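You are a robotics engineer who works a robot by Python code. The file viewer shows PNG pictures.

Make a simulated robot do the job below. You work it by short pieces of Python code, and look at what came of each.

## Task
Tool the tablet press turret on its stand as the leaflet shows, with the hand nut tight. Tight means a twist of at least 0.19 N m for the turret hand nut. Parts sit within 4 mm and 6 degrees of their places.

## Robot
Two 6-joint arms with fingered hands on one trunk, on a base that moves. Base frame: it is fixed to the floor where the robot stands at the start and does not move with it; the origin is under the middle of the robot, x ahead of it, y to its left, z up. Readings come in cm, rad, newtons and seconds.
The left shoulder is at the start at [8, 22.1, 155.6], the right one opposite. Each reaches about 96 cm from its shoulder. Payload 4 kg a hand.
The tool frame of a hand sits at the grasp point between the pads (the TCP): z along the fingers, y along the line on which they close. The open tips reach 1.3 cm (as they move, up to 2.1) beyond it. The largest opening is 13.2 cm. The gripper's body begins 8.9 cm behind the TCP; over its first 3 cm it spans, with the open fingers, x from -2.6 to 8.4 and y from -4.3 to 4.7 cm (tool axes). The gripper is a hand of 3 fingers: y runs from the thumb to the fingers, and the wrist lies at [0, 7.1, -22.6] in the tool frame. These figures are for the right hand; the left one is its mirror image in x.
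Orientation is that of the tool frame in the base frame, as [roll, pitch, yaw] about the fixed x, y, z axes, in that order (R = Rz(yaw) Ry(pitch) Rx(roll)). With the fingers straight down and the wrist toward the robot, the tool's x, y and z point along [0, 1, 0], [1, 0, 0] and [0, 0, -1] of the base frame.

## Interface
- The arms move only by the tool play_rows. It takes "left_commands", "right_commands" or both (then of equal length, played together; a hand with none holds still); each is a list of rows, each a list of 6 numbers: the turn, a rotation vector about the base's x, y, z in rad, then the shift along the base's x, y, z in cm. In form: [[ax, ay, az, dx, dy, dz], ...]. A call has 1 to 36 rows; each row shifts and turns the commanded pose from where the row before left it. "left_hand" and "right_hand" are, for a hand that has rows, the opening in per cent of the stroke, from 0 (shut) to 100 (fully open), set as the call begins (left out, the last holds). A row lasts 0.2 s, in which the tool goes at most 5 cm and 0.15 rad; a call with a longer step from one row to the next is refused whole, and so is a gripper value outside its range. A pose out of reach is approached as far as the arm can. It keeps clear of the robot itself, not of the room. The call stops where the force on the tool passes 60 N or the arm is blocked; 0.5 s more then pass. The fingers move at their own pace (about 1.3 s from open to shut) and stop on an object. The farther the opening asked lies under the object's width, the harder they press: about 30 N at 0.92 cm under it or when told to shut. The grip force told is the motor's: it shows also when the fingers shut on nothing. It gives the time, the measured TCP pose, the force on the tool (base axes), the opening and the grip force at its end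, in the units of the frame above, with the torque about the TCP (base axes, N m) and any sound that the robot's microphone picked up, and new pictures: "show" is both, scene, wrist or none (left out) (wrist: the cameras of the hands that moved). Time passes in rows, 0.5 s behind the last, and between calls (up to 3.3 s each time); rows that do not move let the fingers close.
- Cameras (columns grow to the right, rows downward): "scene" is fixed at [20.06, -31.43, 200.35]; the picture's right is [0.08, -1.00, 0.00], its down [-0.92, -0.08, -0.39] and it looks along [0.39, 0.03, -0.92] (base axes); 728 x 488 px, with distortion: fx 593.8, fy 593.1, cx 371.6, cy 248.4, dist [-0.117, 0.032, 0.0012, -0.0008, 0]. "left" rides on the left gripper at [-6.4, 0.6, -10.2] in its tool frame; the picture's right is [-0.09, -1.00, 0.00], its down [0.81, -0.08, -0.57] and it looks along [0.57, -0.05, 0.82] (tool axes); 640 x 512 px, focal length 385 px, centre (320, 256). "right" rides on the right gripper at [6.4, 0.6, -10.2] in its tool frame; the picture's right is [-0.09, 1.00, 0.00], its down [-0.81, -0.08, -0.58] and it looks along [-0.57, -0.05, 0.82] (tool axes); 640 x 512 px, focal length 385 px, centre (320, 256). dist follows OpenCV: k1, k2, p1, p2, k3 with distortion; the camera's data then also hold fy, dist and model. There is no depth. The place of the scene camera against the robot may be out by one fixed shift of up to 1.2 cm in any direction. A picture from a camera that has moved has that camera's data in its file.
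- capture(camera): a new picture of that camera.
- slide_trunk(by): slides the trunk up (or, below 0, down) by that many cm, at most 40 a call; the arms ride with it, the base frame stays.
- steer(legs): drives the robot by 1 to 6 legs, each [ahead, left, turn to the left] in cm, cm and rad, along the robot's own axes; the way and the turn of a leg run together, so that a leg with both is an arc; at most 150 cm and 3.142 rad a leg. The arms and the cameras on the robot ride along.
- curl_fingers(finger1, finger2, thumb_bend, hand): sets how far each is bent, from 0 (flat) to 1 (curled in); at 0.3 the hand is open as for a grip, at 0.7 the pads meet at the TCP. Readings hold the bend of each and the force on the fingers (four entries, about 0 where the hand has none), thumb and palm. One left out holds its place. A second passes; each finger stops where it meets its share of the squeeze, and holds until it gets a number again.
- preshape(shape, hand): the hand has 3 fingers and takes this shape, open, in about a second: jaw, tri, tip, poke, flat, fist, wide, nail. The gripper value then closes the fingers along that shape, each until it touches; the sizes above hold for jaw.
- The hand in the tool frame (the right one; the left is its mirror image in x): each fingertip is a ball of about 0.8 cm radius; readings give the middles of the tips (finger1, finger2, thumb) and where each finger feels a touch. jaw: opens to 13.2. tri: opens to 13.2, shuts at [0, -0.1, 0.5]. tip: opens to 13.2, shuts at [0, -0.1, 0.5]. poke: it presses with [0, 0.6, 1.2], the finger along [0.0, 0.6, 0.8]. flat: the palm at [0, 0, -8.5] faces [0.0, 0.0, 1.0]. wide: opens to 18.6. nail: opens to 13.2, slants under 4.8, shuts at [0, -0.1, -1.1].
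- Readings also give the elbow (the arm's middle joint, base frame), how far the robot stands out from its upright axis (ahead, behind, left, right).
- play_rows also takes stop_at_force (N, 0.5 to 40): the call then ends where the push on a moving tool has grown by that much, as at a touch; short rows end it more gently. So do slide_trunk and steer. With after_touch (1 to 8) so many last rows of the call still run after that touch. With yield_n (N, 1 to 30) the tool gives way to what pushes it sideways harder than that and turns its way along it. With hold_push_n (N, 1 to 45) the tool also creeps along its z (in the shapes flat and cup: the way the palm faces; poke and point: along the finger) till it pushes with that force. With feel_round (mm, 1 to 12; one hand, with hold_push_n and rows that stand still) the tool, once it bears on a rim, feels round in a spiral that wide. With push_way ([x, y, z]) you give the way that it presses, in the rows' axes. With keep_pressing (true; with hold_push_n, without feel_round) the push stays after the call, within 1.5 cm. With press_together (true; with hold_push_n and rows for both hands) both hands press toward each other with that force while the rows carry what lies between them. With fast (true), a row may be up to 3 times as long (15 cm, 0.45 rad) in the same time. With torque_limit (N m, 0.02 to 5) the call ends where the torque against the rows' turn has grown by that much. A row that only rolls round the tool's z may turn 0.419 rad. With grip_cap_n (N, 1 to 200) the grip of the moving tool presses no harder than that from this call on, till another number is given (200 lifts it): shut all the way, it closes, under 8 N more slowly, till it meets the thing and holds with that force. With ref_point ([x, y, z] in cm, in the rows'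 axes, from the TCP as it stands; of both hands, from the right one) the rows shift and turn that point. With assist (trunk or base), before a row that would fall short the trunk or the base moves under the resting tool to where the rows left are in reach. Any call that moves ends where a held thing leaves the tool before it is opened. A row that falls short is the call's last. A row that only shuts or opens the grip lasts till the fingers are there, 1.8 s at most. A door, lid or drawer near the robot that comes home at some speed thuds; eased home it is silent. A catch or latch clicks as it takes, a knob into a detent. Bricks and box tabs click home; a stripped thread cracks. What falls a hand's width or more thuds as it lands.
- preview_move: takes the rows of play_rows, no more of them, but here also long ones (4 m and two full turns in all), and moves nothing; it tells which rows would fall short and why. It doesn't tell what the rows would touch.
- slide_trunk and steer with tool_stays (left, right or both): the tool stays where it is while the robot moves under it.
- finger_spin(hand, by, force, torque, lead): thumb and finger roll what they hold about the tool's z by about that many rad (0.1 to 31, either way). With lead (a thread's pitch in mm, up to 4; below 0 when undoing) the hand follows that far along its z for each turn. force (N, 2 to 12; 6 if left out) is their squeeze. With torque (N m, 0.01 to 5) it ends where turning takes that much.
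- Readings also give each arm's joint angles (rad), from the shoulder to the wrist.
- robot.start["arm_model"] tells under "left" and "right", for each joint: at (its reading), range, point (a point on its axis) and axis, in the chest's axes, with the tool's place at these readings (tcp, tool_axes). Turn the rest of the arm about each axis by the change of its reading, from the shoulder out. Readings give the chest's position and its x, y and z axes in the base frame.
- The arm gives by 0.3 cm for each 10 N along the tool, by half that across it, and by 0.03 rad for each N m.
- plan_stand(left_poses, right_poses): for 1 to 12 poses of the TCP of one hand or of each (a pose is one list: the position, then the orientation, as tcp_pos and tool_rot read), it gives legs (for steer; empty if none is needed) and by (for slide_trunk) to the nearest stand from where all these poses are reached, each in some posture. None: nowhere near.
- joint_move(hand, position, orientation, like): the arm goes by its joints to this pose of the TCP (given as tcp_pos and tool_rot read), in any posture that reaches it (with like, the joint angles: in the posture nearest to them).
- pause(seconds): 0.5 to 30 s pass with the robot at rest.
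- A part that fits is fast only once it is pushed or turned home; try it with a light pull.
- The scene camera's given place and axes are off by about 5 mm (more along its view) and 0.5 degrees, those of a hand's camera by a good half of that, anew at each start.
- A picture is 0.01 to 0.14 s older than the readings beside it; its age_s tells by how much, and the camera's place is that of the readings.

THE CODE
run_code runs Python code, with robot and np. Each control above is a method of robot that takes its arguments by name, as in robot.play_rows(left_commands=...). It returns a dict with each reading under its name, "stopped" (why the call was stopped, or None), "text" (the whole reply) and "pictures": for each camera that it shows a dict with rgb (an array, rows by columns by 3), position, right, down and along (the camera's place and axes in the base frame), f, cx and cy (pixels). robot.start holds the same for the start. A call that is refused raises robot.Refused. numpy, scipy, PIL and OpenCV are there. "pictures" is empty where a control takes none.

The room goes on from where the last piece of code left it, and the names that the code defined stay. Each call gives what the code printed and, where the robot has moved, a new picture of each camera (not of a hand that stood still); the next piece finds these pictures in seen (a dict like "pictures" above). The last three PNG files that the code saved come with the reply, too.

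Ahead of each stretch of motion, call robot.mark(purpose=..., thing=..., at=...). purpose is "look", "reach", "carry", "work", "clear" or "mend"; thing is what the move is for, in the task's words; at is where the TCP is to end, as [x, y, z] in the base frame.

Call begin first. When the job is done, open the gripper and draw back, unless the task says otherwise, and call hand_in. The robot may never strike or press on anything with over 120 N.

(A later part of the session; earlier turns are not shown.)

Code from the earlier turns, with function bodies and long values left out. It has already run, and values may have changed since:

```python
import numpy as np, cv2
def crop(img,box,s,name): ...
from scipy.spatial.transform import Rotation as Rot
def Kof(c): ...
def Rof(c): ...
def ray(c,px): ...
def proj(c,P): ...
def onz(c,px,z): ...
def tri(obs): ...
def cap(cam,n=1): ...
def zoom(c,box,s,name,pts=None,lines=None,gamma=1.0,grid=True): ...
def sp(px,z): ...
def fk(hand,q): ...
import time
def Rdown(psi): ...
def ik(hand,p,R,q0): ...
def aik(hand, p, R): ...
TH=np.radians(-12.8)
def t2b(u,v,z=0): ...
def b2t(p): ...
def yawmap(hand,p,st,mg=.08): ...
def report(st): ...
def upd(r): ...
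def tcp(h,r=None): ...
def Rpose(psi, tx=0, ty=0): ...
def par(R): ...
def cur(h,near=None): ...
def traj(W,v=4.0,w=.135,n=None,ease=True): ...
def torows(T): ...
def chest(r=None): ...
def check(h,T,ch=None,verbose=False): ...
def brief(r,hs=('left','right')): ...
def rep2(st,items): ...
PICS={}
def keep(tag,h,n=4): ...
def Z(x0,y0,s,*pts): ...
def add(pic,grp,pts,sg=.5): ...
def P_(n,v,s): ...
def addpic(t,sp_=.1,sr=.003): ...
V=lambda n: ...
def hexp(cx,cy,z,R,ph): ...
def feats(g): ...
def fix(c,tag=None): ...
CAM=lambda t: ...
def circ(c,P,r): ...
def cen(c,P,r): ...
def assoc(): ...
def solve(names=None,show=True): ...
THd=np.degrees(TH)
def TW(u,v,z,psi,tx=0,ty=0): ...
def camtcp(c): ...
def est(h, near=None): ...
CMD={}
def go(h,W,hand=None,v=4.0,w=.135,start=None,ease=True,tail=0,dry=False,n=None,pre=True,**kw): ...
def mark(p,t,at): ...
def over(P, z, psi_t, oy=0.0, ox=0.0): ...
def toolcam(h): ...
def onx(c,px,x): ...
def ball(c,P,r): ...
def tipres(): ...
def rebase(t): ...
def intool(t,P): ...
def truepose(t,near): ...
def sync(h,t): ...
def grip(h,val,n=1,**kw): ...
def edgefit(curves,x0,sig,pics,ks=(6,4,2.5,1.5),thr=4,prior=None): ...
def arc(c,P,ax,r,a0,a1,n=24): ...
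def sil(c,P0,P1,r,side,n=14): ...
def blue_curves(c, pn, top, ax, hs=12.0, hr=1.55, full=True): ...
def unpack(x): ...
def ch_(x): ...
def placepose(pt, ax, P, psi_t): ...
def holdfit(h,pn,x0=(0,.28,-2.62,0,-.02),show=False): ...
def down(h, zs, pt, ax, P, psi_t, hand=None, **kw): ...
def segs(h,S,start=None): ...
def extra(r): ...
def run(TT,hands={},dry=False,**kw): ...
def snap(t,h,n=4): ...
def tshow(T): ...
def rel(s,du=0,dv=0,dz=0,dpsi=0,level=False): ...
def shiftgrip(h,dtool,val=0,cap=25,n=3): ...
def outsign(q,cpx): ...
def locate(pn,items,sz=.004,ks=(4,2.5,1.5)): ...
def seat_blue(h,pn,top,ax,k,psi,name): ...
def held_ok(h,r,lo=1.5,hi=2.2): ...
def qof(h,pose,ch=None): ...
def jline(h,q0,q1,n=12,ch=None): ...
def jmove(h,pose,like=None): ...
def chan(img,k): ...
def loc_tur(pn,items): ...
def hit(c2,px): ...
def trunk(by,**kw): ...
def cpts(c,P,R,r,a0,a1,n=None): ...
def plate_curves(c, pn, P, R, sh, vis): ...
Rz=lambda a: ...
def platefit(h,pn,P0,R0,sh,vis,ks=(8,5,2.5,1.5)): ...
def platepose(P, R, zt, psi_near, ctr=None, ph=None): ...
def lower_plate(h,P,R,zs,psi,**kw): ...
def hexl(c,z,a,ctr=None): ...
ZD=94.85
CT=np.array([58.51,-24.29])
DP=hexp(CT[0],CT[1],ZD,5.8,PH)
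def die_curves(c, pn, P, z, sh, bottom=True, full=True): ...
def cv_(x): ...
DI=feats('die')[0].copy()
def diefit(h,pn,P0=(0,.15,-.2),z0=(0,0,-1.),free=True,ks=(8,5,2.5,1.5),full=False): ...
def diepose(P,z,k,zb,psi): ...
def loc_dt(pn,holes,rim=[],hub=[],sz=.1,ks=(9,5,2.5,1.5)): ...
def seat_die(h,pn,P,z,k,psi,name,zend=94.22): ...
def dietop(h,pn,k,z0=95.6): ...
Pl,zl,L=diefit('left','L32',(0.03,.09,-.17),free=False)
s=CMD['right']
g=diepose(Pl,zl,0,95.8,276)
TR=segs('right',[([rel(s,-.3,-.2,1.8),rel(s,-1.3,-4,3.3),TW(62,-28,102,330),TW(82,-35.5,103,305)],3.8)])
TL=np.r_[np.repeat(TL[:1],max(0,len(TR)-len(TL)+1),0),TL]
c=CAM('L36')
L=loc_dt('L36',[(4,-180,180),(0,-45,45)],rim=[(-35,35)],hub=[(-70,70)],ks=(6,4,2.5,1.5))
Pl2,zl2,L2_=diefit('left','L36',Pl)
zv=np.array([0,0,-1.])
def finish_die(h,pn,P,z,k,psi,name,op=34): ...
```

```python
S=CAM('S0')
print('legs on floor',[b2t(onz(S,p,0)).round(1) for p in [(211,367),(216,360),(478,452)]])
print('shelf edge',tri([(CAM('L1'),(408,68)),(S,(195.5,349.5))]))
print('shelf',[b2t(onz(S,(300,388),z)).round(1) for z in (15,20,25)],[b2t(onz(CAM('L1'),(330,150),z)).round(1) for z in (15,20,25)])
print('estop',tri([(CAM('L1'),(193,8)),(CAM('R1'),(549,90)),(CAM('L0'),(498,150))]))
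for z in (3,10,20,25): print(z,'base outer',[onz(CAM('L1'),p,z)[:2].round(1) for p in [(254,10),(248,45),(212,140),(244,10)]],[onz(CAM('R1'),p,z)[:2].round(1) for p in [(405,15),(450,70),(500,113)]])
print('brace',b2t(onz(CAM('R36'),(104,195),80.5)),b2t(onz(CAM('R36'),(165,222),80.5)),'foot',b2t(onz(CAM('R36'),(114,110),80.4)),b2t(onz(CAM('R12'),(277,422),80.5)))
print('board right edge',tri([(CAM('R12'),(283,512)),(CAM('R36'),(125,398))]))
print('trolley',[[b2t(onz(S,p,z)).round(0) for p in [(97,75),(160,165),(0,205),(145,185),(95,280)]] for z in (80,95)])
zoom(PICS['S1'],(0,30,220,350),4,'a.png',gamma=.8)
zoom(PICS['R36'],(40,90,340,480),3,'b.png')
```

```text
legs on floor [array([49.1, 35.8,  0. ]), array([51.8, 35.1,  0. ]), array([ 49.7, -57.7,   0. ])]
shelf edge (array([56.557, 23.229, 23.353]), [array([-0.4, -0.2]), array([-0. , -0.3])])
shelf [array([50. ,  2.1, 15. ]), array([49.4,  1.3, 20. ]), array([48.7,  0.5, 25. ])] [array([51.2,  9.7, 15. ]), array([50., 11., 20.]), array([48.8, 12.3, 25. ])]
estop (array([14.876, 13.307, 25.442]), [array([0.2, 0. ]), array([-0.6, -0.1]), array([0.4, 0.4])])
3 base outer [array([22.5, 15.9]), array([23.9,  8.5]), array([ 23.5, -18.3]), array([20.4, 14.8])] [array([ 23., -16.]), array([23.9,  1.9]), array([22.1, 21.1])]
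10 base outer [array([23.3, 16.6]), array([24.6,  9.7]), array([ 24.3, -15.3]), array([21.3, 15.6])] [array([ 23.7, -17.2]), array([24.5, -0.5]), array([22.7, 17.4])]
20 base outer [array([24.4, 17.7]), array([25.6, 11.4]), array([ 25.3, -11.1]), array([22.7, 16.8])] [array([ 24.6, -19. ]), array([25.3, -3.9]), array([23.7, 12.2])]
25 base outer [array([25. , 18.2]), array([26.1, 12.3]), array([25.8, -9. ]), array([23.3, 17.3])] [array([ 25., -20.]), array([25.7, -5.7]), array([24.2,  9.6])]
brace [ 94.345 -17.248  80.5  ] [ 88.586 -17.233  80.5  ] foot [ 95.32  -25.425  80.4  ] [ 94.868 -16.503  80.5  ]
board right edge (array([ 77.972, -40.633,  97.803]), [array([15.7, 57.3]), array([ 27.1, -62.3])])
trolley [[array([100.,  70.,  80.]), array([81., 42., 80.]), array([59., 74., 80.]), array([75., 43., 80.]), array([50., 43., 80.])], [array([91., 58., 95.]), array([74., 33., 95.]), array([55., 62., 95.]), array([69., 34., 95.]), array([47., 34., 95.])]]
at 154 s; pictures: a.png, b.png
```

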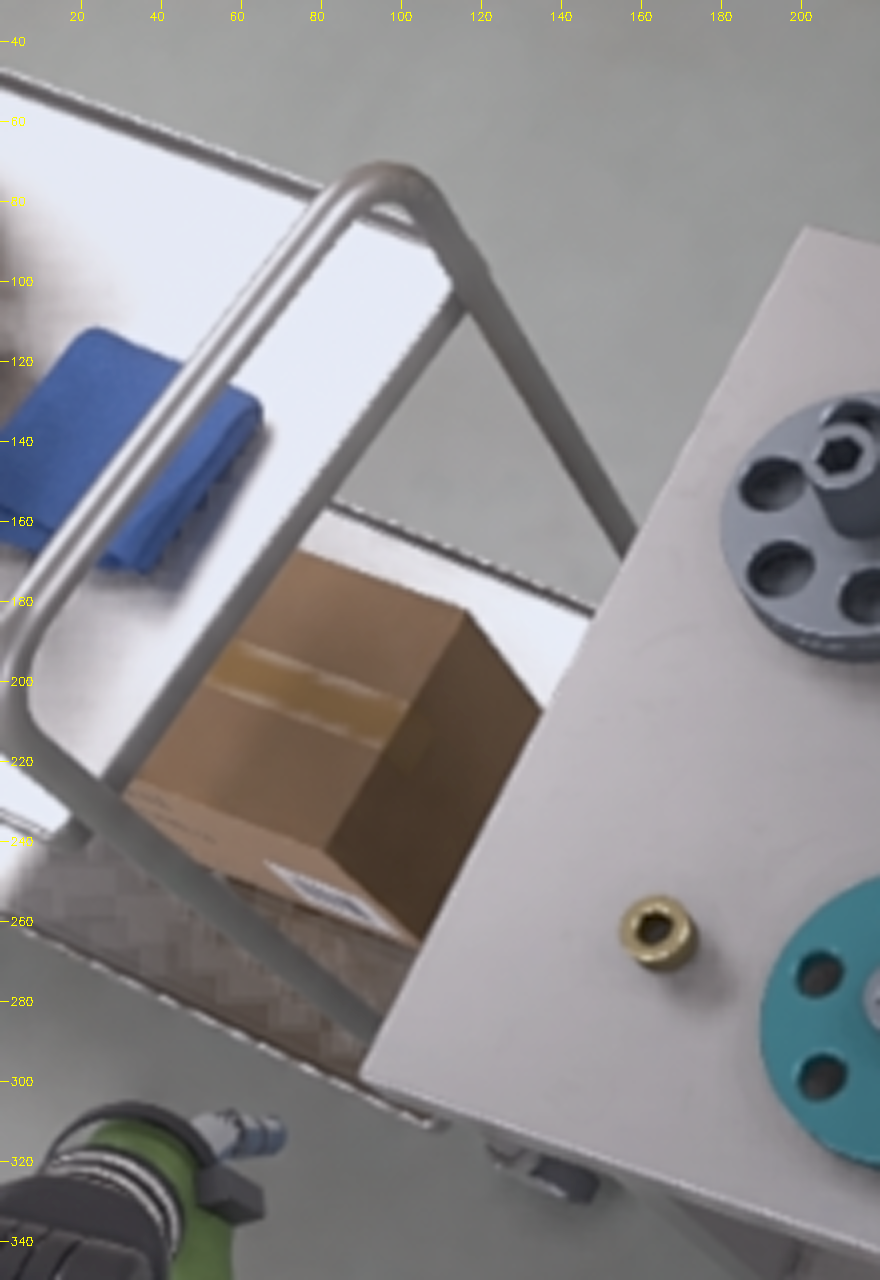

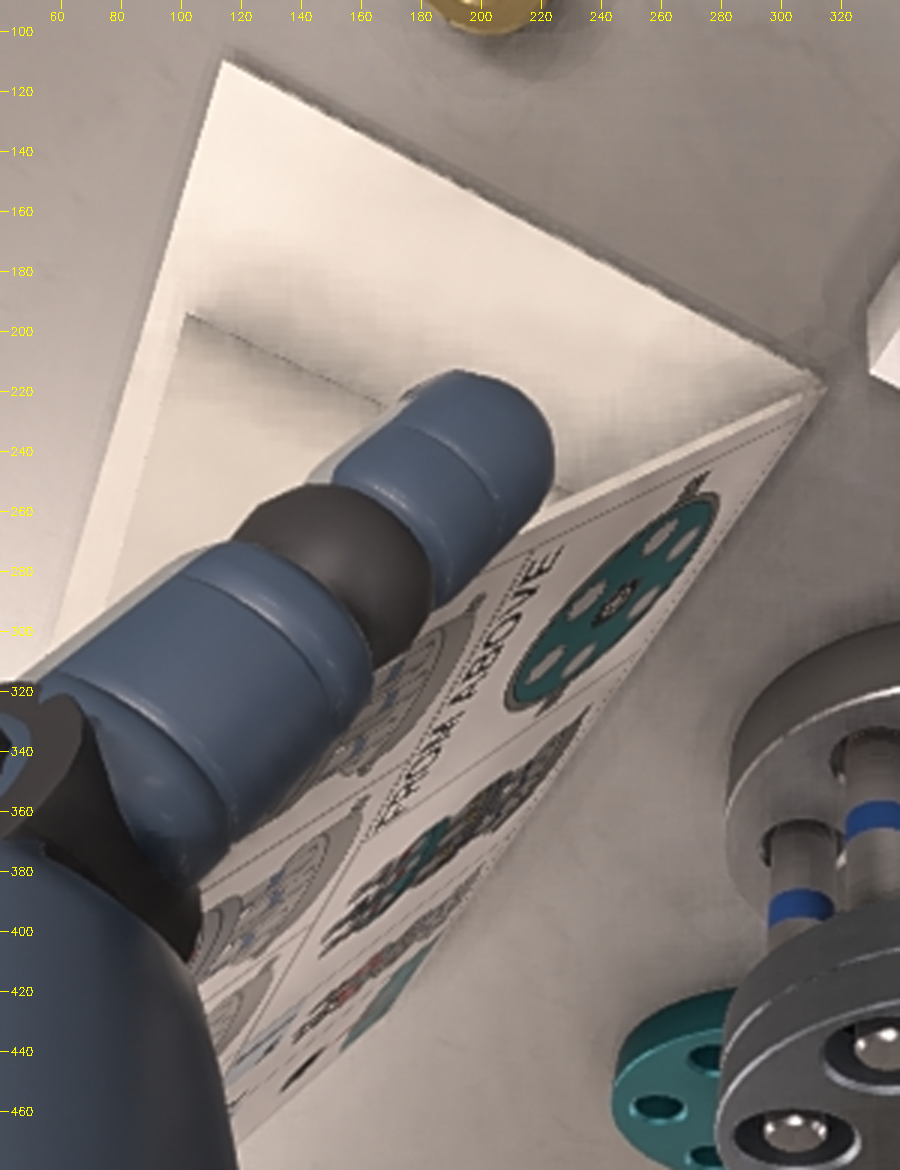

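```python
D6t=np.array([101.07,9.35,82.44])
# obstacle points in the table frame
ob=[]
for s_ in np.linspace(0,1,28):
    for v_ in list(np.arange(-25,17,1.5))+[17.1]:
        for th_ in (0,.8): ob.append([77.3+15.5*s_+th_+(v_-17)*.025,v_,80.5+25.9*s_])
for s_ in np.linspace(0,1,16): ob.append([95.7+(90-95.7)*s_,8.9,80.5+21*s_])
for u_ in np.arange(78,97.1,1.5):
    for v_ in np.arange(-5,17.1,1.5): ob.append([min(u_+.8,96.9),v_,80.6])
OBS=np.array(ob)
from scipy.spatial import cKDTree
KD=cKDTree(OBS)
def body(h,q,op=2.7):
    p,R,pts=fk(h,q);sx=-1 if h=='left' else 1;B=[]
    seg=lambda a,b,r,n,nm:[B.append((a+(b-a)*t,r,nm)) for t in np.linspace(0,1,n)]
    T=lambda *x:p+R@np.array(x,float)
    seg(pts[1],pts[3],7,8,'upper');seg(pts[3],pts[5],5,16,'fore')
    a6=np.cross(pts[5]-pts[3],pts[6]-pts[5]);a6/=np.linalg.norm(a6)+1e-9
    seg(pts[5]-2*a6,pts[5]+2*a6,5.2,3,'wrist');seg(pts[5],T(0,0,-14),4.2,5,'flange');seg(T(0,0,-14),T(0,0,-10),4.4,3,'palm')
    seg(T(3*sx,.6,-12.5),T(6.8*sx,.6,-11.2),2.4,3,'cam');B.append((T(5.5*sx,4,-14),1.5,'cable'))
    for x_,sg in ((1.2,1),(-1.2,1),(0,-1)):
        seg(T(x_,sg*(op+.8),.45),T(x_,sg*(op+1.9),-1.5),1.0,3,'tip');seg(T(x_,sg*(op+1.9),-1.5),T(x_,sg*(op*.5+4.2),-4.8),1.2,3,'fing');seg(T(x_,sg*(op*.5+4.2),-4.8),T(x_,sg*3.4,-9.5),1.4,4,'fing')
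    return np.array([b[0] for b in B]),np.array([b[1] for b in B]),[b[2] for b in B]
def gripR(psi,a,b): return Rdown(np.radians(psi))@Rot.from_euler('yx',[a,b],degrees=True).as_matrix()
def ev(x,off=(0,0,0),verbose=False):
    u0,v0,hd,zc,psi,a,b=x;Rc=Rz(np.radians(hd));cp=np.array([u0,v0,zc]);R=gripR(psi,a,b)
    p=D6t+[0,0,-.9]-R@np.array([0,.1,.45])+off
    so=aik('left',Rc.T@(p-cp),Rc.T@R)
    if not so: return None
    q,mg,j=so[0];P,r,nm=body('left',q);P=cp+P@Rc.T;d=KD.query(P)[0]-r
    big=np.array([n not in('tip','fing') for n in nm])
    if verbose: print('q',q.round(2),{n:round(float(min(dd for dd,m in zip(d,nm) if m==n)),1) for n in set(nm)},'wrist',(cp+Rc@fk('left',q)[2][5]).round(1),'elbow',(cp+Rc@fk('left',q)[2][3]).round(1))
    return mg,q[3],d[big].min(),d[~big].min()
def ext(hd): c_,s_=abs(np.cos(np.radians(hd))),abs(np.sin(np.radians(hd)));return 17.5*c_+15*s_+7.5
rng=np.random.default_rng(0)
from scipy.optimize import minimize
def cost(x,amax):
    x=np.array(x);pen=max(0,x[0]+ext(x[2])-46.5)*5+max(0,abs(x[5])-amax)+max(0,abs(x[6])-5)*2+max(0,x[1]-30)+max(0,abs(x[2])-60)
    e=ev(x)
    if e is None: return 200+pen+x[3]*.1-x[0]
    return pen+20*max(0,.25-e[0])+20*max(0,.5-e[1])+3*max(0,3.5-e[2])+3*max(0,1.-e[3])+.02*np.hypot(x[0]-16.5,x[1]+18)+.01*abs(x[2])+.02*(139-x[3])*(x[3]<139)+.03*abs(x[5])+.03*abs(x[6])
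t0=time.time()
for amax in (10,18,25):
    res=[]
    for i in range(1500):
        hd=rng.uniform(-50,5);x=[46.5-ext(hd),rng.uniform(-5,28),hd,rng.uniform(110,135),rng.uniform(0,360),rng.choice([-1,1])*amax,rng.uniform(-5,5)]
        res.append((cost(x,amax),x))
    res.sort(key=lambda t:t[0])
    for c0,x in res[:2]:
        s_=minimize(cost,x,args=(amax,),method='Nelder-Mead',options=dict(maxfev=400,initial_simplex=np.array([x]+[np.array(x)+3*np.eye(7)[i] for i in range(7)])))
        print(amax,round(s_.fun,2),s_.x.round(1));ev(s_.x,verbose=True)
print(time.time()-t0)
```

```text
10 14.87 [ 18.5  16.  -13.1 104.6 160.1 -10.    5. ]
q [-0.01  1.31  0.    0.5   0.8  -1.69  1.56] {'palm': 2.6, 'fing': 2.8, 'flange': 3.4, 'upper': 13.7, 'cable': 12.9, 'tip': 2.3, 'fore': -0.8, 'wrist': 1.3, 'cam': 7.9} wrist [100.4  19.1 103.5] elbow [67.2 27.2 98.8]
10 11.48 [ 15.5  30.  -35.5 101.8 200.9  10.    5. ]
q [ 0.27  1.35  0.    0.5   0.68 -1.42  2.39] {'palm': 5.3, 'fing': 2.0, 'flange': 4.6, 'upper': 13.4, 'cable': 14.8, 'tip': 1.2, 'fore': 0.5, 'wrist': 2.3, 'cam': 10.9} wrist [101.6  19.1 103.4] elbow [69.8 30.8 97.5]
18 7.91 [ 16.4  30.  -29.4  97.5 143.8 -17.9   5.1]
q [ 0.15  1.4   0.    0.5   0.86 -1.76  1.43] {'palm': 2.3, 'fing': 2.2, 'flange': 3.2, 'upper': 14.1, 'cable': 12.2, 'tip': 1.5, 'fore': 1.9, 'wrist': 1.9, 'cam': 6.9} wrist [100.6  20.8 102.7] elbow [69.2 32.5 95. ]
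18 9.17 [ 16.   30.  -44.4 117.  213.   18.    5. ]
q [ 0.48  1.01  0.    0.74  0.71 -1.31  2.51] {'palm': 6.2, 'fing': 1.7, 'flange': 5.8, 'upper': 14.7, 'cable': 14.5, 'tip': 0.7, 'fore': 1.6, 'wrist': 3.5, 'cam': 11.8} wrist [102.2  20.6 102.6] elbow [ 69.4  30.7 100.2]
25 3.95 [ 16.1  29.5 -33.2 109.4 222.6  25.    5. ]
q [ 0.27  1.22  0.    0.5   0.73 -1.22  2.69] {'palm': 6.9, 'fing': 1.7, 'flange': 7.0, 'upper': 16.0, 'cable': 13.7, 'tip': 0.6, 'fore': 3.5, 'wrist': 4.5, 'cam': 12.0} wrist [102.3  22.4 101.6] elbow [ 69.5  32.9 100.2]
25 5.86 [ 16.   30.  -41.4 124.5 134.5 -23.9   5. ]
q [ 0.43  0.97  0.    0.57  0.87 -1.62  0.94] {'palm': 2.4, 'fing': 1.0, 'flange': 3.5, 'upper': 18.9, 'cable': 11.7, 'tip': 1.0, 'fore': 2.4, 'wrist': 3.3, 'cam': 6.5} wrist [100.8  22.1 101.8] elbow [ 68.2  32.  106.5]
16.486010789871216
at 154 s; pictures: none, as the robot has not moved
```

```python
def body(h,q,op=2.7):
    p,R,pts=fk(h,q);sx=-1 if h=='left' else 1;B=[]
    seg=lambda a,b,r,n,nm:[B.append((a+(b-a)*t,r,nm)) for t in np.linspace(0,1,n)]
    T=lambda *x:p+R@np.array(x,float)
    seg(pts[1],pts[3],7,8,'upper');seg(pts[3],pts[5],4.1,20,'fore')
    a6=np.cross(pts[5]-pts[3],pts[6]-pts[5]);a6/=np.linalg.norm(a6)+1e-9
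    seg(pts[5]-1.8*a6,pts[5]+1.8*a6,4.4,3,'wrist');seg(pts[5],T(0,0,-14),3.9,5,'flange');seg(T(0,0,-14),T(0,0,-10),4.2,3,'palm')
    seg(T(3*sx,.6,-12.5),T(6.8*sx,.6,-11.2),2.4,3,'cam');B.append((T(5.5*sx,4,-14),1.5,'cable'))
    for x_,sg in ((1.2,1),(-1.2,1),(0,-1)):
        seg(T(x_,sg*(op+.8),.45),T(x_,sg*(op+1.9),-1.5),.9,3,'tip');seg(T(x_,sg*(op+1.9),-1.5),T(x_,sg*(op*.5+4.2),-4.8),1.2,3,'fing');seg(T(x_,sg*(op*.5+4.2),-4.8),T(x_,sg*3.4,-9.5),1.4,4,'fing')
    return np.array([b[0] for b in B]),np.array([b[1] for b in B]),[b[2] for b in B]
def cost(x,amax,hmax):
    x=np.array(x);pen=max(0,x[0]+ext(x[2])-46)*5+max(0,abs(x[5])-amax)+max(0,abs(x[6])-4)*2+max(0,x[1]-34)+max(0,abs(x[2])-hmax)
    e=ev(x)
    if e is None: return 200+pen+x[3]*.1-x[0]
    return pen+20*max(0,.25-e[0])+20*max(0,.5-e[1])+3*max(0,3.5-e[2])+3*max(0,1.-e[3])+.02*np.hypot(x[0]-16.5,x[1]+18)+.01*abs(x[2])+.04*(139-x[3])*(x[3]<139)+.03*abs(x[5])+.03*abs(x[6])
for amax,hmax in ((20,60),(26,60),(26,25),(26,.5)):
  for sg in (1,-1):
    res=[]
    for i in range(500):
        hd=rng.uniform(-hmax,0);x=[46-ext(hd),rng.uniform(5,33),hd,rng.uniform(105,135),rng.uniform(190,260) if sg>0 else rng.uniform(110,180),sg*amax,rng.uniform(-4,4)]
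        res.append((cost(x,amax,hmax),x))
    res.sort(key=lambda t:t[0]);x=res[0][1]
    for it in range(2):
        s_=minimize(cost,x,args=(amax,hmax),method='Nelder-Mead',options=dict(maxfev=400,initial_simplex=np.array([x]+[np.array(x)+3*np.eye(7)[i] for i in range(7)])));x=s_.x
    print(amax,hmax,round(s_.fun,2),s_.x.round(1));ev(s_.x,verbose=True)
```

```text
20 60 3.58 [ 15.8  33.9 -51.  106.2 207.3  20.    4. ]
q [ 0.58  1.17  0.    0.73  0.74 -1.5   2.58] {'palm': 6.9, 'fing': 2.1, 'flange': 7.9, 'upper': 11.1, 'cable': 15.1, 'tip': 1.1, 'fore': 3.5, 'wrist': 6.1, 'cam': 12.4} wrist [104.2  20.5 102.5] elbow [72.2 30.8 95. ]
20 60 5.39 [ 15.6  30.2 -35.2 110.3 133.8 -20.    4. ]
q [ 0.28  1.22  0.    0.5   0.84 -1.76  1.13] {'palm': 2.8, 'fing': 1.3, 'flange': 3.9, 'upper': 16.1, 'cable': 12.0, 'tip': 1.1, 'fore': 2.9, 'wrist': 4.1, 'cam': 6.8} wrist [101.7  20.9 102.6] elbow [ 69.2  32.1 101.1]
26 60 3.13 [ 16.4  33.9 -56.9 122.4 210.   24.4   4. ]
q [ 0.72  1.04  0.    0.5   0.83 -1.28  2.37] {'palm': 7.4, 'fing': 2.0, 'flange': 9.2, 'upper': 15.3, 'cable': 14.9, 'tip': 1.0, 'fore': 3.5, 'wrist': 7.8, 'cam': 12.9} wrist [105.1  21.4 101.8] elbow [ 72.2  30.5 106.6]
26 60 4.88 [ 15.6  33.4 -47.3 119.8 130.2 -20.5   4. ]
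q [ 0.5   1.04  0.    0.58  0.83 -1.74  1.01] {'palm': 2.9, 'fing': 0.9, 'flange': 4.1, 'upper': 16.9, 'cable': 12.1, 'tip': 0.9, 'fore': 2.9, 'wrist': 4.8, 'cam': 6.8} wrist [102.3  21.  102.4] elbow [ 69.7  32.  104.3]
26 25 3.7 [ 16.7  20.6 -22.  109.8 229.8  26.    4. ]
q [ 0.16  1.22  0.    0.5   0.72 -1.2   2.73] {'palm': 7.0, 'fing': 1.6, 'flange': 6.5, 'upper': 15.7, 'cable': 13.1, 'tip': 0.8, 'fore': 3.5, 'wrist': 4.6, 'cam': 11.4} wrist [101.2  22.5 101.6] elbow [ 67.7  30.2 100.4]
26 25 6.79 [ 18.1  11.7 -12.8 119.9 139.8 -25.8   4. ]
q [ 0.08  1.07  0.    0.5   0.87 -1.66  0.9 ] {'palm': 2.0, 'fing': 1.0, 'flange': 3.0, 'upper': 18.4, 'cable': 11.1, 'tip': 1.4, 'fore': 2.0, 'wrist': 2.9, 'cam': 5.9} wrist [ 98.8  22.2 101.7] elbow [ 64.9  27.  105.4]
26 0.5 8.28 [ 20.9   7.1  -0.5 109.3 238.   26.    4. ]
q [-0.09  1.22  0.    0.5   0.71 -1.2   2.75] {'palm': 6.7, 'fing': 1.1, 'flange': 5.1, 'upper': 15.3, 'cable': 12.4, 'tip': 0.6, 'fore': 2.0, 'wrist': 3.2, 'cam': 10.6} wrist [ 99.3  22.4 101.7] elbow [ 65.1  25.8 100.1]
26 0.5 6.91 [ 20.9   9.3  -0.4 110.3 139.5 -25.8   4. ]
q [-0.13  1.21  0.    0.5   0.88 -1.76  1.  ] {'palm': 2.1, 'fing': 1.0, 'flange': 3.1, 'upper': 16.2, 'cable': 11.1, 'tip': 1.4, 'fore': 2.1, 'wrist': 2.9, 'cam': 5.9} wrist [ 98.9  22.2 101.7] elbow [ 64.8  26.8 100.6]
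at 154 s; pictures: none, as the robot has not moved
```

```python
def onv(c,px,v):
    p=b2t(c['position']);d=b2t(ray(c,px));return p+d*(v-p[1])/d[1]
c=CAM('R36');print([onv(c,p,-17.2).round(1) for p in [(102,194),(84,255),(75,290)]])
c=CAM('R12');print([onv(c,p,-17.2).round(1) for p in [(277,422),(280,450),(285,485)]])
c=CAM('R36');print('right edge',[onv(c,p,-25.2).round(1) for p in [(310,219),(222,266)]])
zoom(PICS['R12'],(200,330,400,512),5,'a.png')
zoom(PICS['L27'],(0,60,300,460),3,'b.png',gamma=.8)
```

```text
[array([ 94.6, -17.2,  80.4]), array([ 92.2, -17.2,  88.6]), array([ 91.1, -17.2,  92.1])]
[array([ 94.1, -17.2,  81.1]), array([ 93.2, -17.2,  84.8]), array([ 92.1, -17.2,  88.7])]
right edge [array([ 76.9, -25.2,  81.8]), array([ 83. , -25.2,  93.2])]
at 154 s; pictures: a.png, b.png
```

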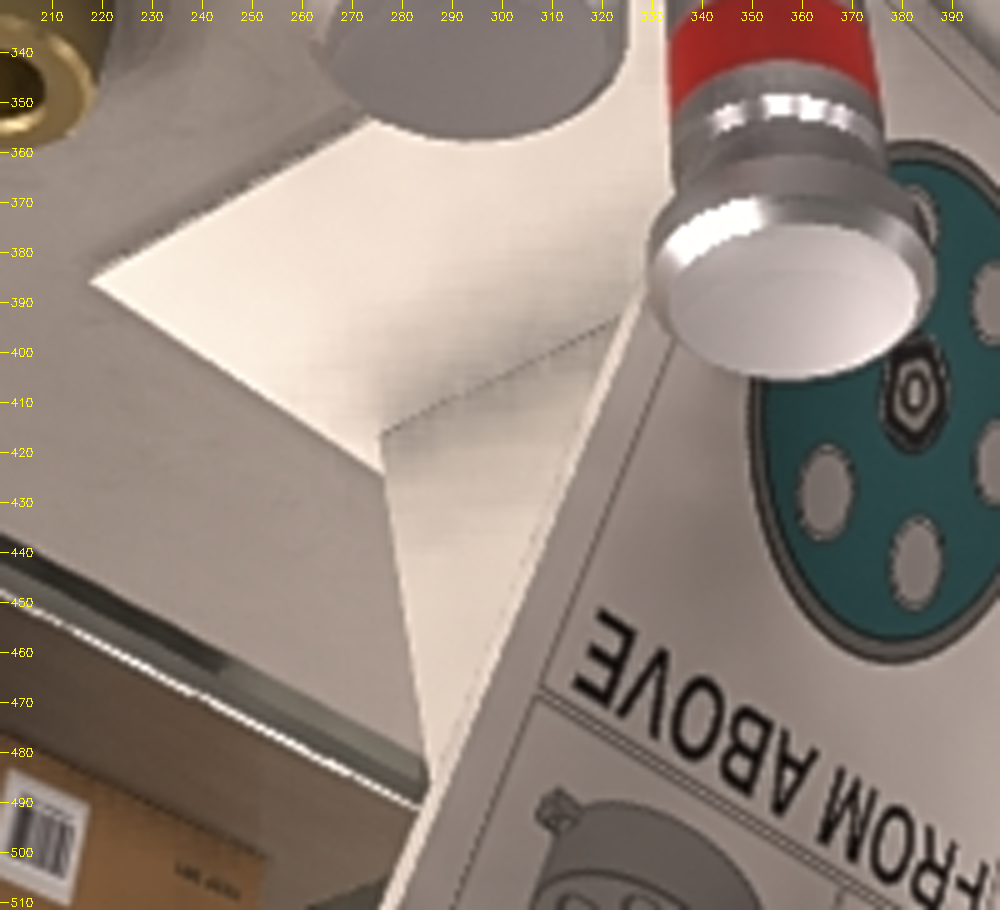

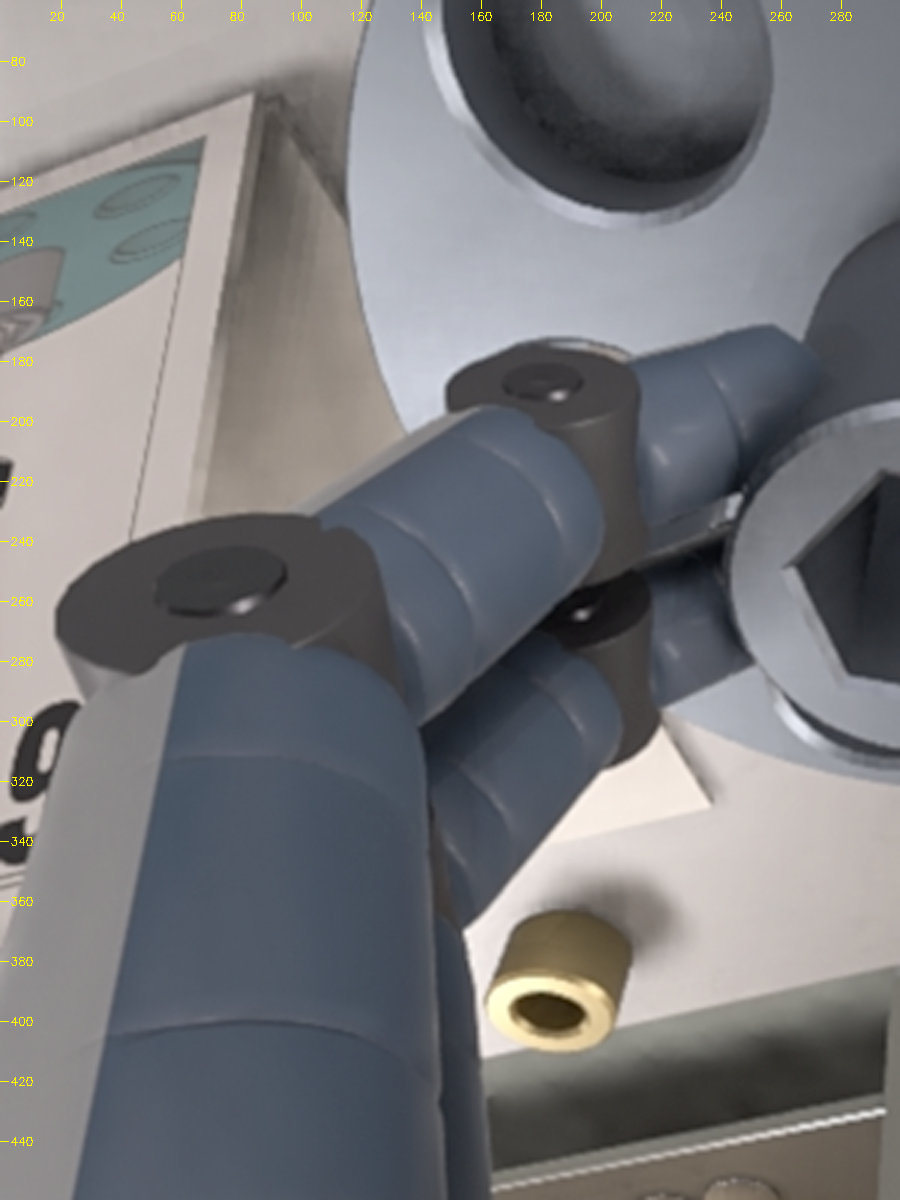

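```python
S=CAM('S0')
print('trolley wheel',b2t(onz(S,(140,326),4)).round(0),'lower shelf edge',[b2t(onz(S,p,18)).round(0) for p in [(0,257),(110,310)]])
print('trolley post',tri([(S,(60,262)),(CAM('L0'),(215,470))]))
c=CAM('L0');print('pedestal L0',[b2t(onz(c,p,1)).round(0) for p in [(447,478),(497,424),(470,487)]])
c=CAM('R24');print('pedestal R24',[b2t(onz(c,p,1)).round(0) for p in [(172,497),(230,463),(284,496)]])
c=CAM('L0');print('L0 floor view',[b2t(onz(c,p,0)).round(0) for p in [(330,511),(490,511),(520,300),(400,300),(630,210),(240,420),(275,470)]])
c=CAM('R24');print('R24 floor view',[b2t(onz(c,p,0)).round(0) for p in [(140,511),(350,511),(340,300),(150,380)]])
c=CAM('R22');print('R22 floor view',[b2t(onz(c,p,0)).round(0) for p in [(150,500),(265,511),(265,390),(420,511)]])
zoom(PICS['L0'],(90,300,540,512),3,'a.png',gamma=.8)
```

```text
trolley wheel [54. 64.  4.] lower shelf edge [array([ 58., 116.,  18.]), array([54., 69., 18.])]
trolley post (array([62.957, 38.407, 83.662]), [array([  1.5, -12.3]), array([21.6, -5.9])])
pedestal L0 [array([-82., 197.,   1.]), array([-79., 141.,   1.]), array([-101.,  202.,    1.])]
pedestal R24 [array([-83., 200.,   1.]), array([-78., 142.,   1.]), array([-128.,  147.,    1.])]
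L0 floor view [array([-34., 261.,   0.]), array([-131.,  229.,    0.]), array([-43.,  68.,   0.]), array([-0., 83.,  0.]), array([-53.,  25.,   0.]), array([ 42., 179.,   0.]), array([ 13., 221.,   0.])]
R24 floor view [array([-83., 235.,   0.]), array([-174.,  131.,    0.]), array([-24.,  19.,   0.]), array([ -5., 115.,   0.])]
R22 floor view [array([-103.,  176.,   -0.]), array([-150.,  127.,    0.]), array([-48.,  66.,   0.]), array([-203.,   44.,   -0.])]
at 154 s; pictures: a.png
```

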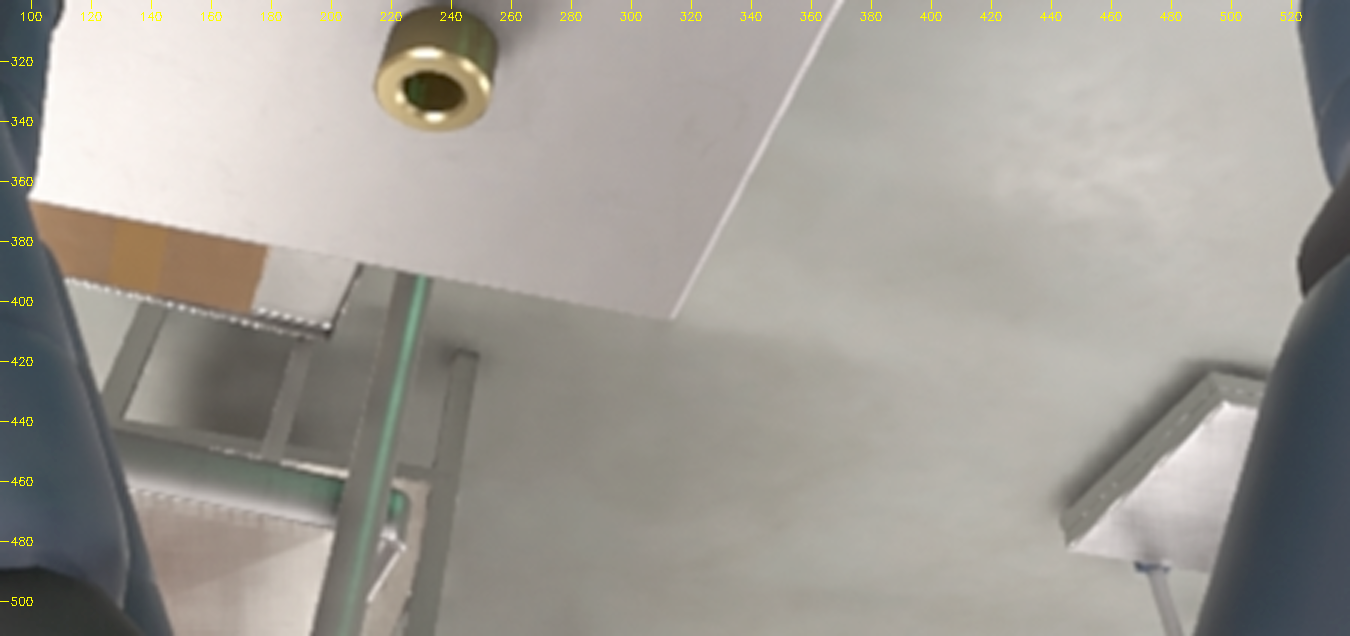

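```python
def cost2(x,amax,hmax,zmin):
    x=np.array(x);pen=max(0,x[0]+ext(x[2])-45.5)*5+max(0,abs(x[5])-amax)+max(0,abs(x[6])-4)*2+max(0,x[1]-55)+max(0,abs(x[2])-hmax)+max(0,zmin-x[3])
    e=ev(x)
    if e is None: return 200+pen+x[3]*.1-x[0]
    return pen+20*max(0,.22-e[0])+20*max(0,.5-e[1])+3*max(0,3.5-e[2])+3*max(0,1.-e[3])+.02*np.hypot(x[0]-16.5,x[1]+18)+.01*abs(x[2])+.04*(139-x[3])*(x[3]<139)+.03*abs(x[5])+.03*abs(x[6])
for amax,zmin in ((10,125),(15,125),(15,137),(20,137)):
  for sg in (1,-1):
    res=[]
    for i in range(600):
        hd=rng.uniform(-90,-55);x=[45.5-ext(hd),rng.uniform(25,55),hd,rng.uniform(zmin,139),rng.uniform(150,240) if sg>0 else rng.uniform(100,180),sg*amax,rng.uniform(-4,4)]
        res.append((cost2(x,amax,90,zmin),x))
    res.sort(key=lambda t:t[0]);x=res[0][1]
    for it in range(2):
        s_=minimize(cost2,x,args=(amax,90,zmin),method='Nelder-Mead',options=dict(maxfev=400,initial_simplex=np.array([x]+[np.array(x)+3*np.eye(7)[i] for i in range(7)])));x=s_.x
    print(amax,zmin,round(s_.fun,2),s_.x.round(1));ev(s_.x,verbose=True)
```

```text
10 125 7.45 [ 21.1  55.  -83.3 125.  193.2  10.    4. ]
q [ 0.96  0.93  0.    0.69  0.7  -1.24  2.25] {'palm': 5.5, 'fing': 2.3, 'flange': 6.0, 'upper': 17.4, 'cable': 15.1, 'tip': 1.6, 'fore': 2.1, 'wrist': 4.5, 'cam': 11.0} wrist [102.9  18.6 103.5] elbow [ 72.6  34.8 105.6]
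10 125 7.39 [ 21.6  55.  -85.4 125.  135.7 -10.    4. ]
q [ 1.01  0.96  0.    0.64  0.78 -1.66  1.26] {'palm': 3.3, 'fing': 2.0, 'flange': 4.5, 'upper': 16.6, 'cable': 13.2, 'tip': 1.1, 'fore': 2.1, 'wrist': 5.7, 'cam': 7.9} wrist [104.1  18.2 103.5] elbow [ 73.7  34.  106.5]
15 125 4.93 [ 20.6  55.  -81.7 125.  202.5  15.    4. ]
q [ 0.94  0.96  0.    0.62  0.7  -1.16  2.38] {'palm': 6.2, 'fing': 2.0, 'flange': 6.6, 'upper': 18.0, 'cable': 15.4, 'tip': 1.2, 'fore': 3.0, 'wrist': 5.1, 'cam': 11.7} wrist [103.3  19.5 103. ] elbow [ 72.9  35.4 106.5]
15 125 5.16 [ 22.7  55.  -88.9 125.  134.2 -15.    4. ]
q [ 1.1   0.82  0.    0.89  0.81 -1.71  1.26] {'palm': 3.0, 'fing': 1.7, 'flange': 4.1, 'upper': 16.5, 'cable': 12.5, 'tip': 1.0, 'fore': 2.9, 'wrist': 4.7, 'cam': 7.2} wrist [102.9  19.5 103. ] elbow [ 72.   34.6 102.1]
15 137 8.28 [ 21.9  49.6 -86.8 137.  204.7  15.    4. ]
q [ 1.13  0.84  0.    0.5   0.81 -1.02  2.15] {'palm': 6.1, 'fing': 1.9, 'flange': 6.2, 'upper': 18.9, 'cable': 15.2, 'tip': 1.0, 'fore': 1.7, 'wrist': 5.1, 'cam': 11.6} wrist [102.8  19.5 103. ] elbow [ 72.8  31.7 114.7]
15 137 7.77 [ 23.   53.8 -90.  137.  138.1 -15.    4. ]
q [ 1.14  0.84  0.    0.5   0.81 -1.42  1.02] {'palm': 2.7, 'fing': 1.9, 'flange': 3.8, 'upper': 19.8, 'cable': 12.4, 'tip': 1.1, 'fore': 1.9, 'wrist': 4.4, 'cam': 7.1} wrist [102.2  19.6 103. ] elbow [ 72.9  33.3 114.7]
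20 137 5.85 [ 22.7  51.6 -89.1 137.1 213.7  20.3   4. ]
q [ 1.17  0.82  0.    0.5   0.83 -0.96  2.29] {'palm': 6.6, 'fing': 1.7, 'flange': 6.9, 'upper': 19.4, 'cable': 14.4, 'tip': 0.7, 'fore': 3.0, 'wrist': 5.6, 'cam': 12.0} wrist [102.9  20.8 102.4] elbow [ 73.   32.9 114.4]
20 137 5.72 [ 21.2  49.8 -84.3 137.  132.8 -20.    4. ]
q [ 1.08  0.81  0.    0.53  0.83 -1.47  0.87] {'palm': 2.7, 'fing': 1.1, 'flange': 3.8, 'upper': 20.2, 'cable': 11.9, 'tip': 0.9, 'fore': 2.7, 'wrist': 4.5, 'cam': 6.7} wrist [101.8  20.8 102.4] elbow [ 71.8  33.1 114. ]
at 154 s; pictures: none, as the robot has not moved
```

```python
X6=[15.5,36,-50,119,212,22,4];print(ev(X6,verbose=True))
for zc in (115,119,122): 
  for ps in (206,212,218): print(zc,ps,np.round(ev([15.5,36,-50,zc,ps,22,4]) or [0],2))
def TP(u,v,z,psi,a=0,b=0):
    R=Rz(TH)@gripR(psi,a,b);pr=par(R);pr[0]+=360*np.round((psi+THd-pr[0])/360);return np.r_[t2b(u,v,z),pr]
a_=TW(60,7,101,292);b_=TP(68,32,106,262,22,4)
q0=qof('left',a_);q1=qof('left',b_);print(q0,q1);jline('left',q0,q1)
```

```text
None
115 206 [0]
115 212 [0.43 0.47 3.69 0.92]
115 218 [0.36 0.66 3.69 0.74]
119 206 [0]
119 212 [0]
119 218 [0.44 0.54 3.51 0.73]
122 206 [0]
122 212 [0]
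122 218 [0.33 0.37 3.32 0.73]
[-0.007 -0.187  0.     2.222 -0.253 -1.381 -2.789] [ 0.793  0.423  0.     1.546  0.816 -1.662  2.548]
tcp [ 60.   7. 101.] z [-0. -0. -1.] cam [ 57.   12.7 111.2] wrist [ 53.4   4.3 123.5]
tcp [ 63.8   3.9 101.3] z [ 0.07 -0.36 -0.93] cam [ 57.5  11.  108.7] wrist [ 55.5   6.6 123.2]
tcp [ 68.9   3.1 103.2] z [ 0.26 -0.6  -0.75] cam [ 59.3   8.9 107.8] wrist [ 57.4   9.1 123. ]
tcp [ 74.1   5.3 105.9] z [ 0.52 -0.66 -0.55] cam [ 62.6   7.6 108.6] wrist [ 59.1  12.  122.9]
tcp [ 78.3  10.2 108.1] z [ 0.76 -0.53 -0.38] cam [ 66.7   8.2 110.7] wrist [ 60.5  15.1 123. ]
tcp [ 80.7  16.9 109.1] z [ 0.91 -0.27 -0.32] cam [ 70.9  11.2 113.2] wrist [ 61.7  18.4 123.1]
tcp [ 80.9  23.9 108.6] z [ 0.92  0.02 -0.39] cam [ 74.2  16.3 115.3] wrist [ 62.5  22.  123.4]
tcp [ 79.   29.6 106.9] z [ 0.8   0.25 -0.55] cam [ 76.1  22.8 116.4] wrist [ 62.9  25.7 123.7]
tcp [ 75.9  33.2 104.7] z [ 0.57  0.32 -0.76] cam [ 76.1  29.6 116.2] wrist [ 63.   29.6 124.2]
tcp [ 72.5  34.3 103.3] z [ 0.3   0.22 -0.93] cam [ 74.5  35.4 115.1] wrist [ 62.7  33.5 124.8]
tcp [ 69.7  33.5 103.5] z [ 0.07 -0.04 -1.  ] cam [ 71.6  39.5 113.7] wrist [ 61.9  37.5 125.5]
tcp [ 68.   31.9 105.9] z [-0.07 -0.37 -0.92] cam [ 68.3  41.7 112.9] wrist [ 60.7  41.5 126.3]
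at 154 s; pictures: none, as the robot has not moved
```

```python
s=CMD['left'];b_=TP(68,32,105,262,8,0);mark('clear','die 2',a_)
r=run({'left':segs('left',[([rel(s,0,.3,2),a_],3.5)])},{'left':40})
mark('reach','die behind the leaflet',b_);r=jmove('left',b_)
cp,cR=chest()
for dzz in (-9,-10,-11,-12):
    ch=(cp+[0,0,dzz],cR)
    print(dzz,[check('right',np.array([p,p]),ch)[:22]+' e'+check('right',np.array([p,p]),ch)[-4:] for p in (over(DI[0],82.25,302),over(DI[1],82.25,292),over(DP[5],98.5,372),over(DP[4],98.5,325),over(DP[3],98.5,316))])
```

```text
left 6 rows; margin 0.21 joint 6 row 6/6, max dq 0.08, min elbow 2.02
t 155.4 stopped None chest [12.4, -21.06, 149.19]
left [ 60.07  -6.33 100.92] par [-80.79  -0.07   0.08] F [0.8, 0.5, 0.0] M [-0.02, 0.0, -0.01] open 5.32 grip 0.0 q [0.003, -0.192, 0.0, 2.225, -0.243, -1.374, -2.798]
   left cmd [ 60.06  -6.47 101.   279.2    0.     0.  ] est-cmd [-0.02  0.07 -0.05 -0.03 -0.01  0.09]
t 161.9 stopped None chest [12.48, -20.91, 149.22]
left [ 73.42  16.18 105.  ] par [-110.76   -7.56    3.02] F [0.4, 0.6, 0.3] M [0.0, -0.01, 0.04] open 5.32 grip 0.1 q [0.709, 0.353, 0.0, 1.693, 0.586, -1.611, 2.503]
  est-cmd [-0.01  0.06  0.06  0.05 -0.03  0.2 ]
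Traceback (most recent call last):
  File "code76", line 8, in <module>
    print(dzz,[check('right',np.array([p,p]),ch)[:22]+' e'+check('right',np.array([p,p]),ch)[-4:] for p in (over(DI[0],82.25,302),over(DI[1],82.25,292),over(DP[5],98.5,372),over(DP[4],98.5,325),over(DP[3],98.5,316))])
               ~~~~~~~~~~~~~~~~~~~~~~~~~~~~~~~~~~~~~~^~~~~
TypeError: can only concatenate tuple (not "str") to tuple
at 162 s; pictures: scene, left
```

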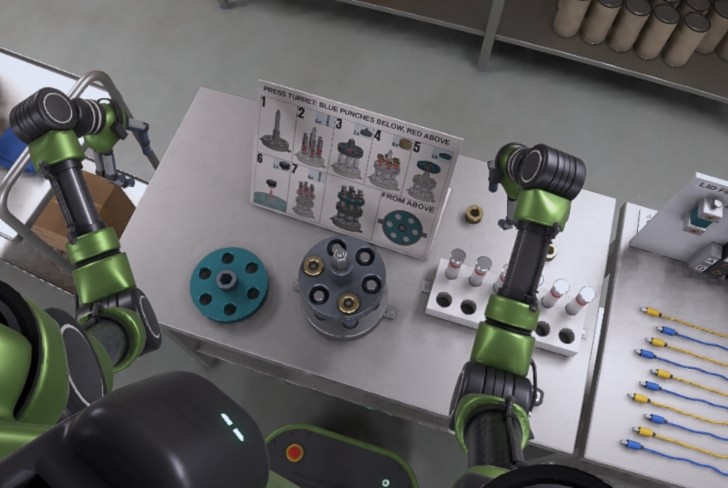

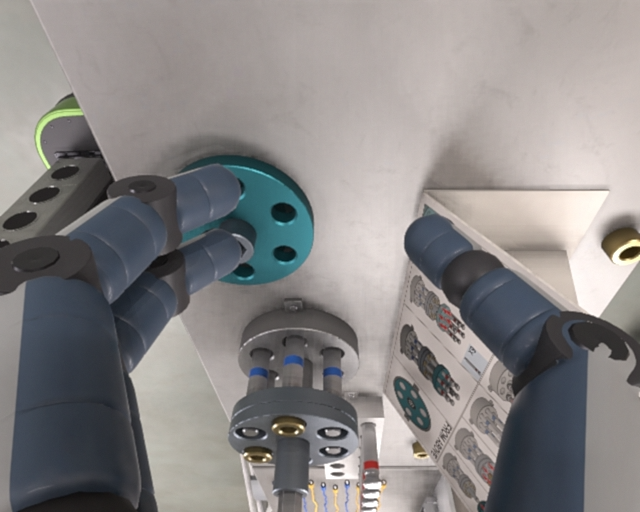

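```python
snap('L37','left')
def qq(h,p,ch):
    cp,cR=ch;so=aik(h,cR.T@(np.array(p[:3])-cp),cR.T@Rpose(*p[3:]))
    return 'far' if not so else 'm%.2f(j%d) e%.2f'%(so[0][1],so[0][2],so[0][0][3])
for dzz in (-9,-10,-11,-12,-13):
    ch=(cp+[0,0,dzz],cR)
    print(dzz,[qq('right',p,ch) for p in (over(DI[0],82.25,302),over(DI[1],82.25,288),over(DP[5],98.5,372),over(DP[5],98.5,380),over(DP[4],98.5,325),over(DP[3],98.5,316))])
c=CAM('R36');print(b2t(onz(c,(200.5,74),82.44)),b2t(DI[0]));c=CAM('L37');print(b2t(onz(c,(626,252),82.44)))
```

```text
-9 ['m0.54(j6) e0.79', 'far', 'm0.23(j5) e1.65', 'm0.16(j5) e1.61', 'm0.26(j6) e1.90', 'm0.11(j6) e2.11']
-10 ['m0.52(j6) e0.84', 'm0.30(j3) e0.34', 'm0.21(j5) e1.66', 'm0.14(j5) e1.62', 'm0.25(j6) e1.92', 'm0.10(j6) e2.12']
-11 ['m0.50(j6) e0.88', 'm0.44(j3) e0.47', 'm0.19(j5) e1.67', 'm0.12(j5) e1.64', 'm0.24(j6) e1.93', 'm0.09(j6) e2.14']
-12 ['m0.49(j6) e0.92', 'm0.45(j6) e0.56', 'm0.17(j5) e1.69', 'm0.10(j5) e1.65', 'm0.23(j6) e1.95', 'm0.09(j6) e2.15']
-13 ['m0.47(j6) e0.96', 'm0.43(j6) e0.63', 'm0.15(j5) e1.70', 'm0.09(j5) e1.66', 'm0.22(j6) e1.96', 'm0.08(j6) e2.16']
[ 89.787 -32.109  82.44 ] [ 89.672 -32.091  82.44 ]
[100.161   9.824  82.44 ]
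at 162 s; pictures: none, as the robot has not moved
```

```python
DI[0,:2]=(DI[0,:2]+onz(CAM('R36'),(200.5,74),82.44)[:2])/2
g=over(DI[0],82.25,300,.12);mark('reach','die 3',g)
trunk(-11.5)
r=run({'right':segs('right',[([rel(g,-.5,-.5,5.5),rel(g,0,0,2.5),g],2.2)])})
snap('R38','right');Pr,zr,L=diefit('right','R38',free=False,ks=(12,8,5,2.5,1.5));zoom(PICS['R38'],(220,140,420,310),4,'a.png',lines=L)
```

```text
t 163.7 stopped None chest [12.41, -20.86, 137.5]
left [73.48 16.17 93.51] par [-110.76   -7.58    2.97] F [-0.1, -0.1, -0.3] M [-0.02, -0.01, -0.02] open 5.32 grip 0.1 q [0.71, 0.353, 0.0, 1.693, 0.586, -1.611, 2.501]
right [ 72.04 -52.63  91.69] par [-67.78   0.1   -0.24] F [-0.4, -0.6, -0.3] M [-0.03, 0.02, 0.01] open 5.54 grip 0.0 q [-0.002, 0.408, 0.0, 1.559, 0.389, -1.372, 2.573]
   left est-cmd [-0.05 -0.02  0.   -0.02  0.03  0.07]
   right est-cmd [-0.18  0.16  0.17  0.1   0.2  -0.27]
right 9 rows; margin 0.38 joint 6 row 5/9, max dq 0.10, min elbow 0.90
t 167.0 stopped None chest [12.41, -20.86, 137.53]
right [ 80.54 -51.26  82.18] par [-72.77  -0.01  -0.16] F [0.3, -0.1, 0.2] M [0.0, -0.02, 0.01] open 5.54 grip 0.0 q [-0.068, 0.628, 0.0, 0.918, 0.36, -0.929, 2.562]
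   right cmd [ 80.5  -51.15  82.25 287.2    0.     0.  ] est-cmd [-0.05  0.    0.03 -0.01  0.   -0.17]
right die in tool [ 0.017 -0.046 -0.26 ] axis [ 0. -0. -1.] sd [0.012 0.008 0.02  0.001 0.001] [(0.59, 0.61), (1.0, 0.25), (1.0, 0.26), (1.0, 0.26)]
at 167 s; pictures: scene, right, left, a.png
```

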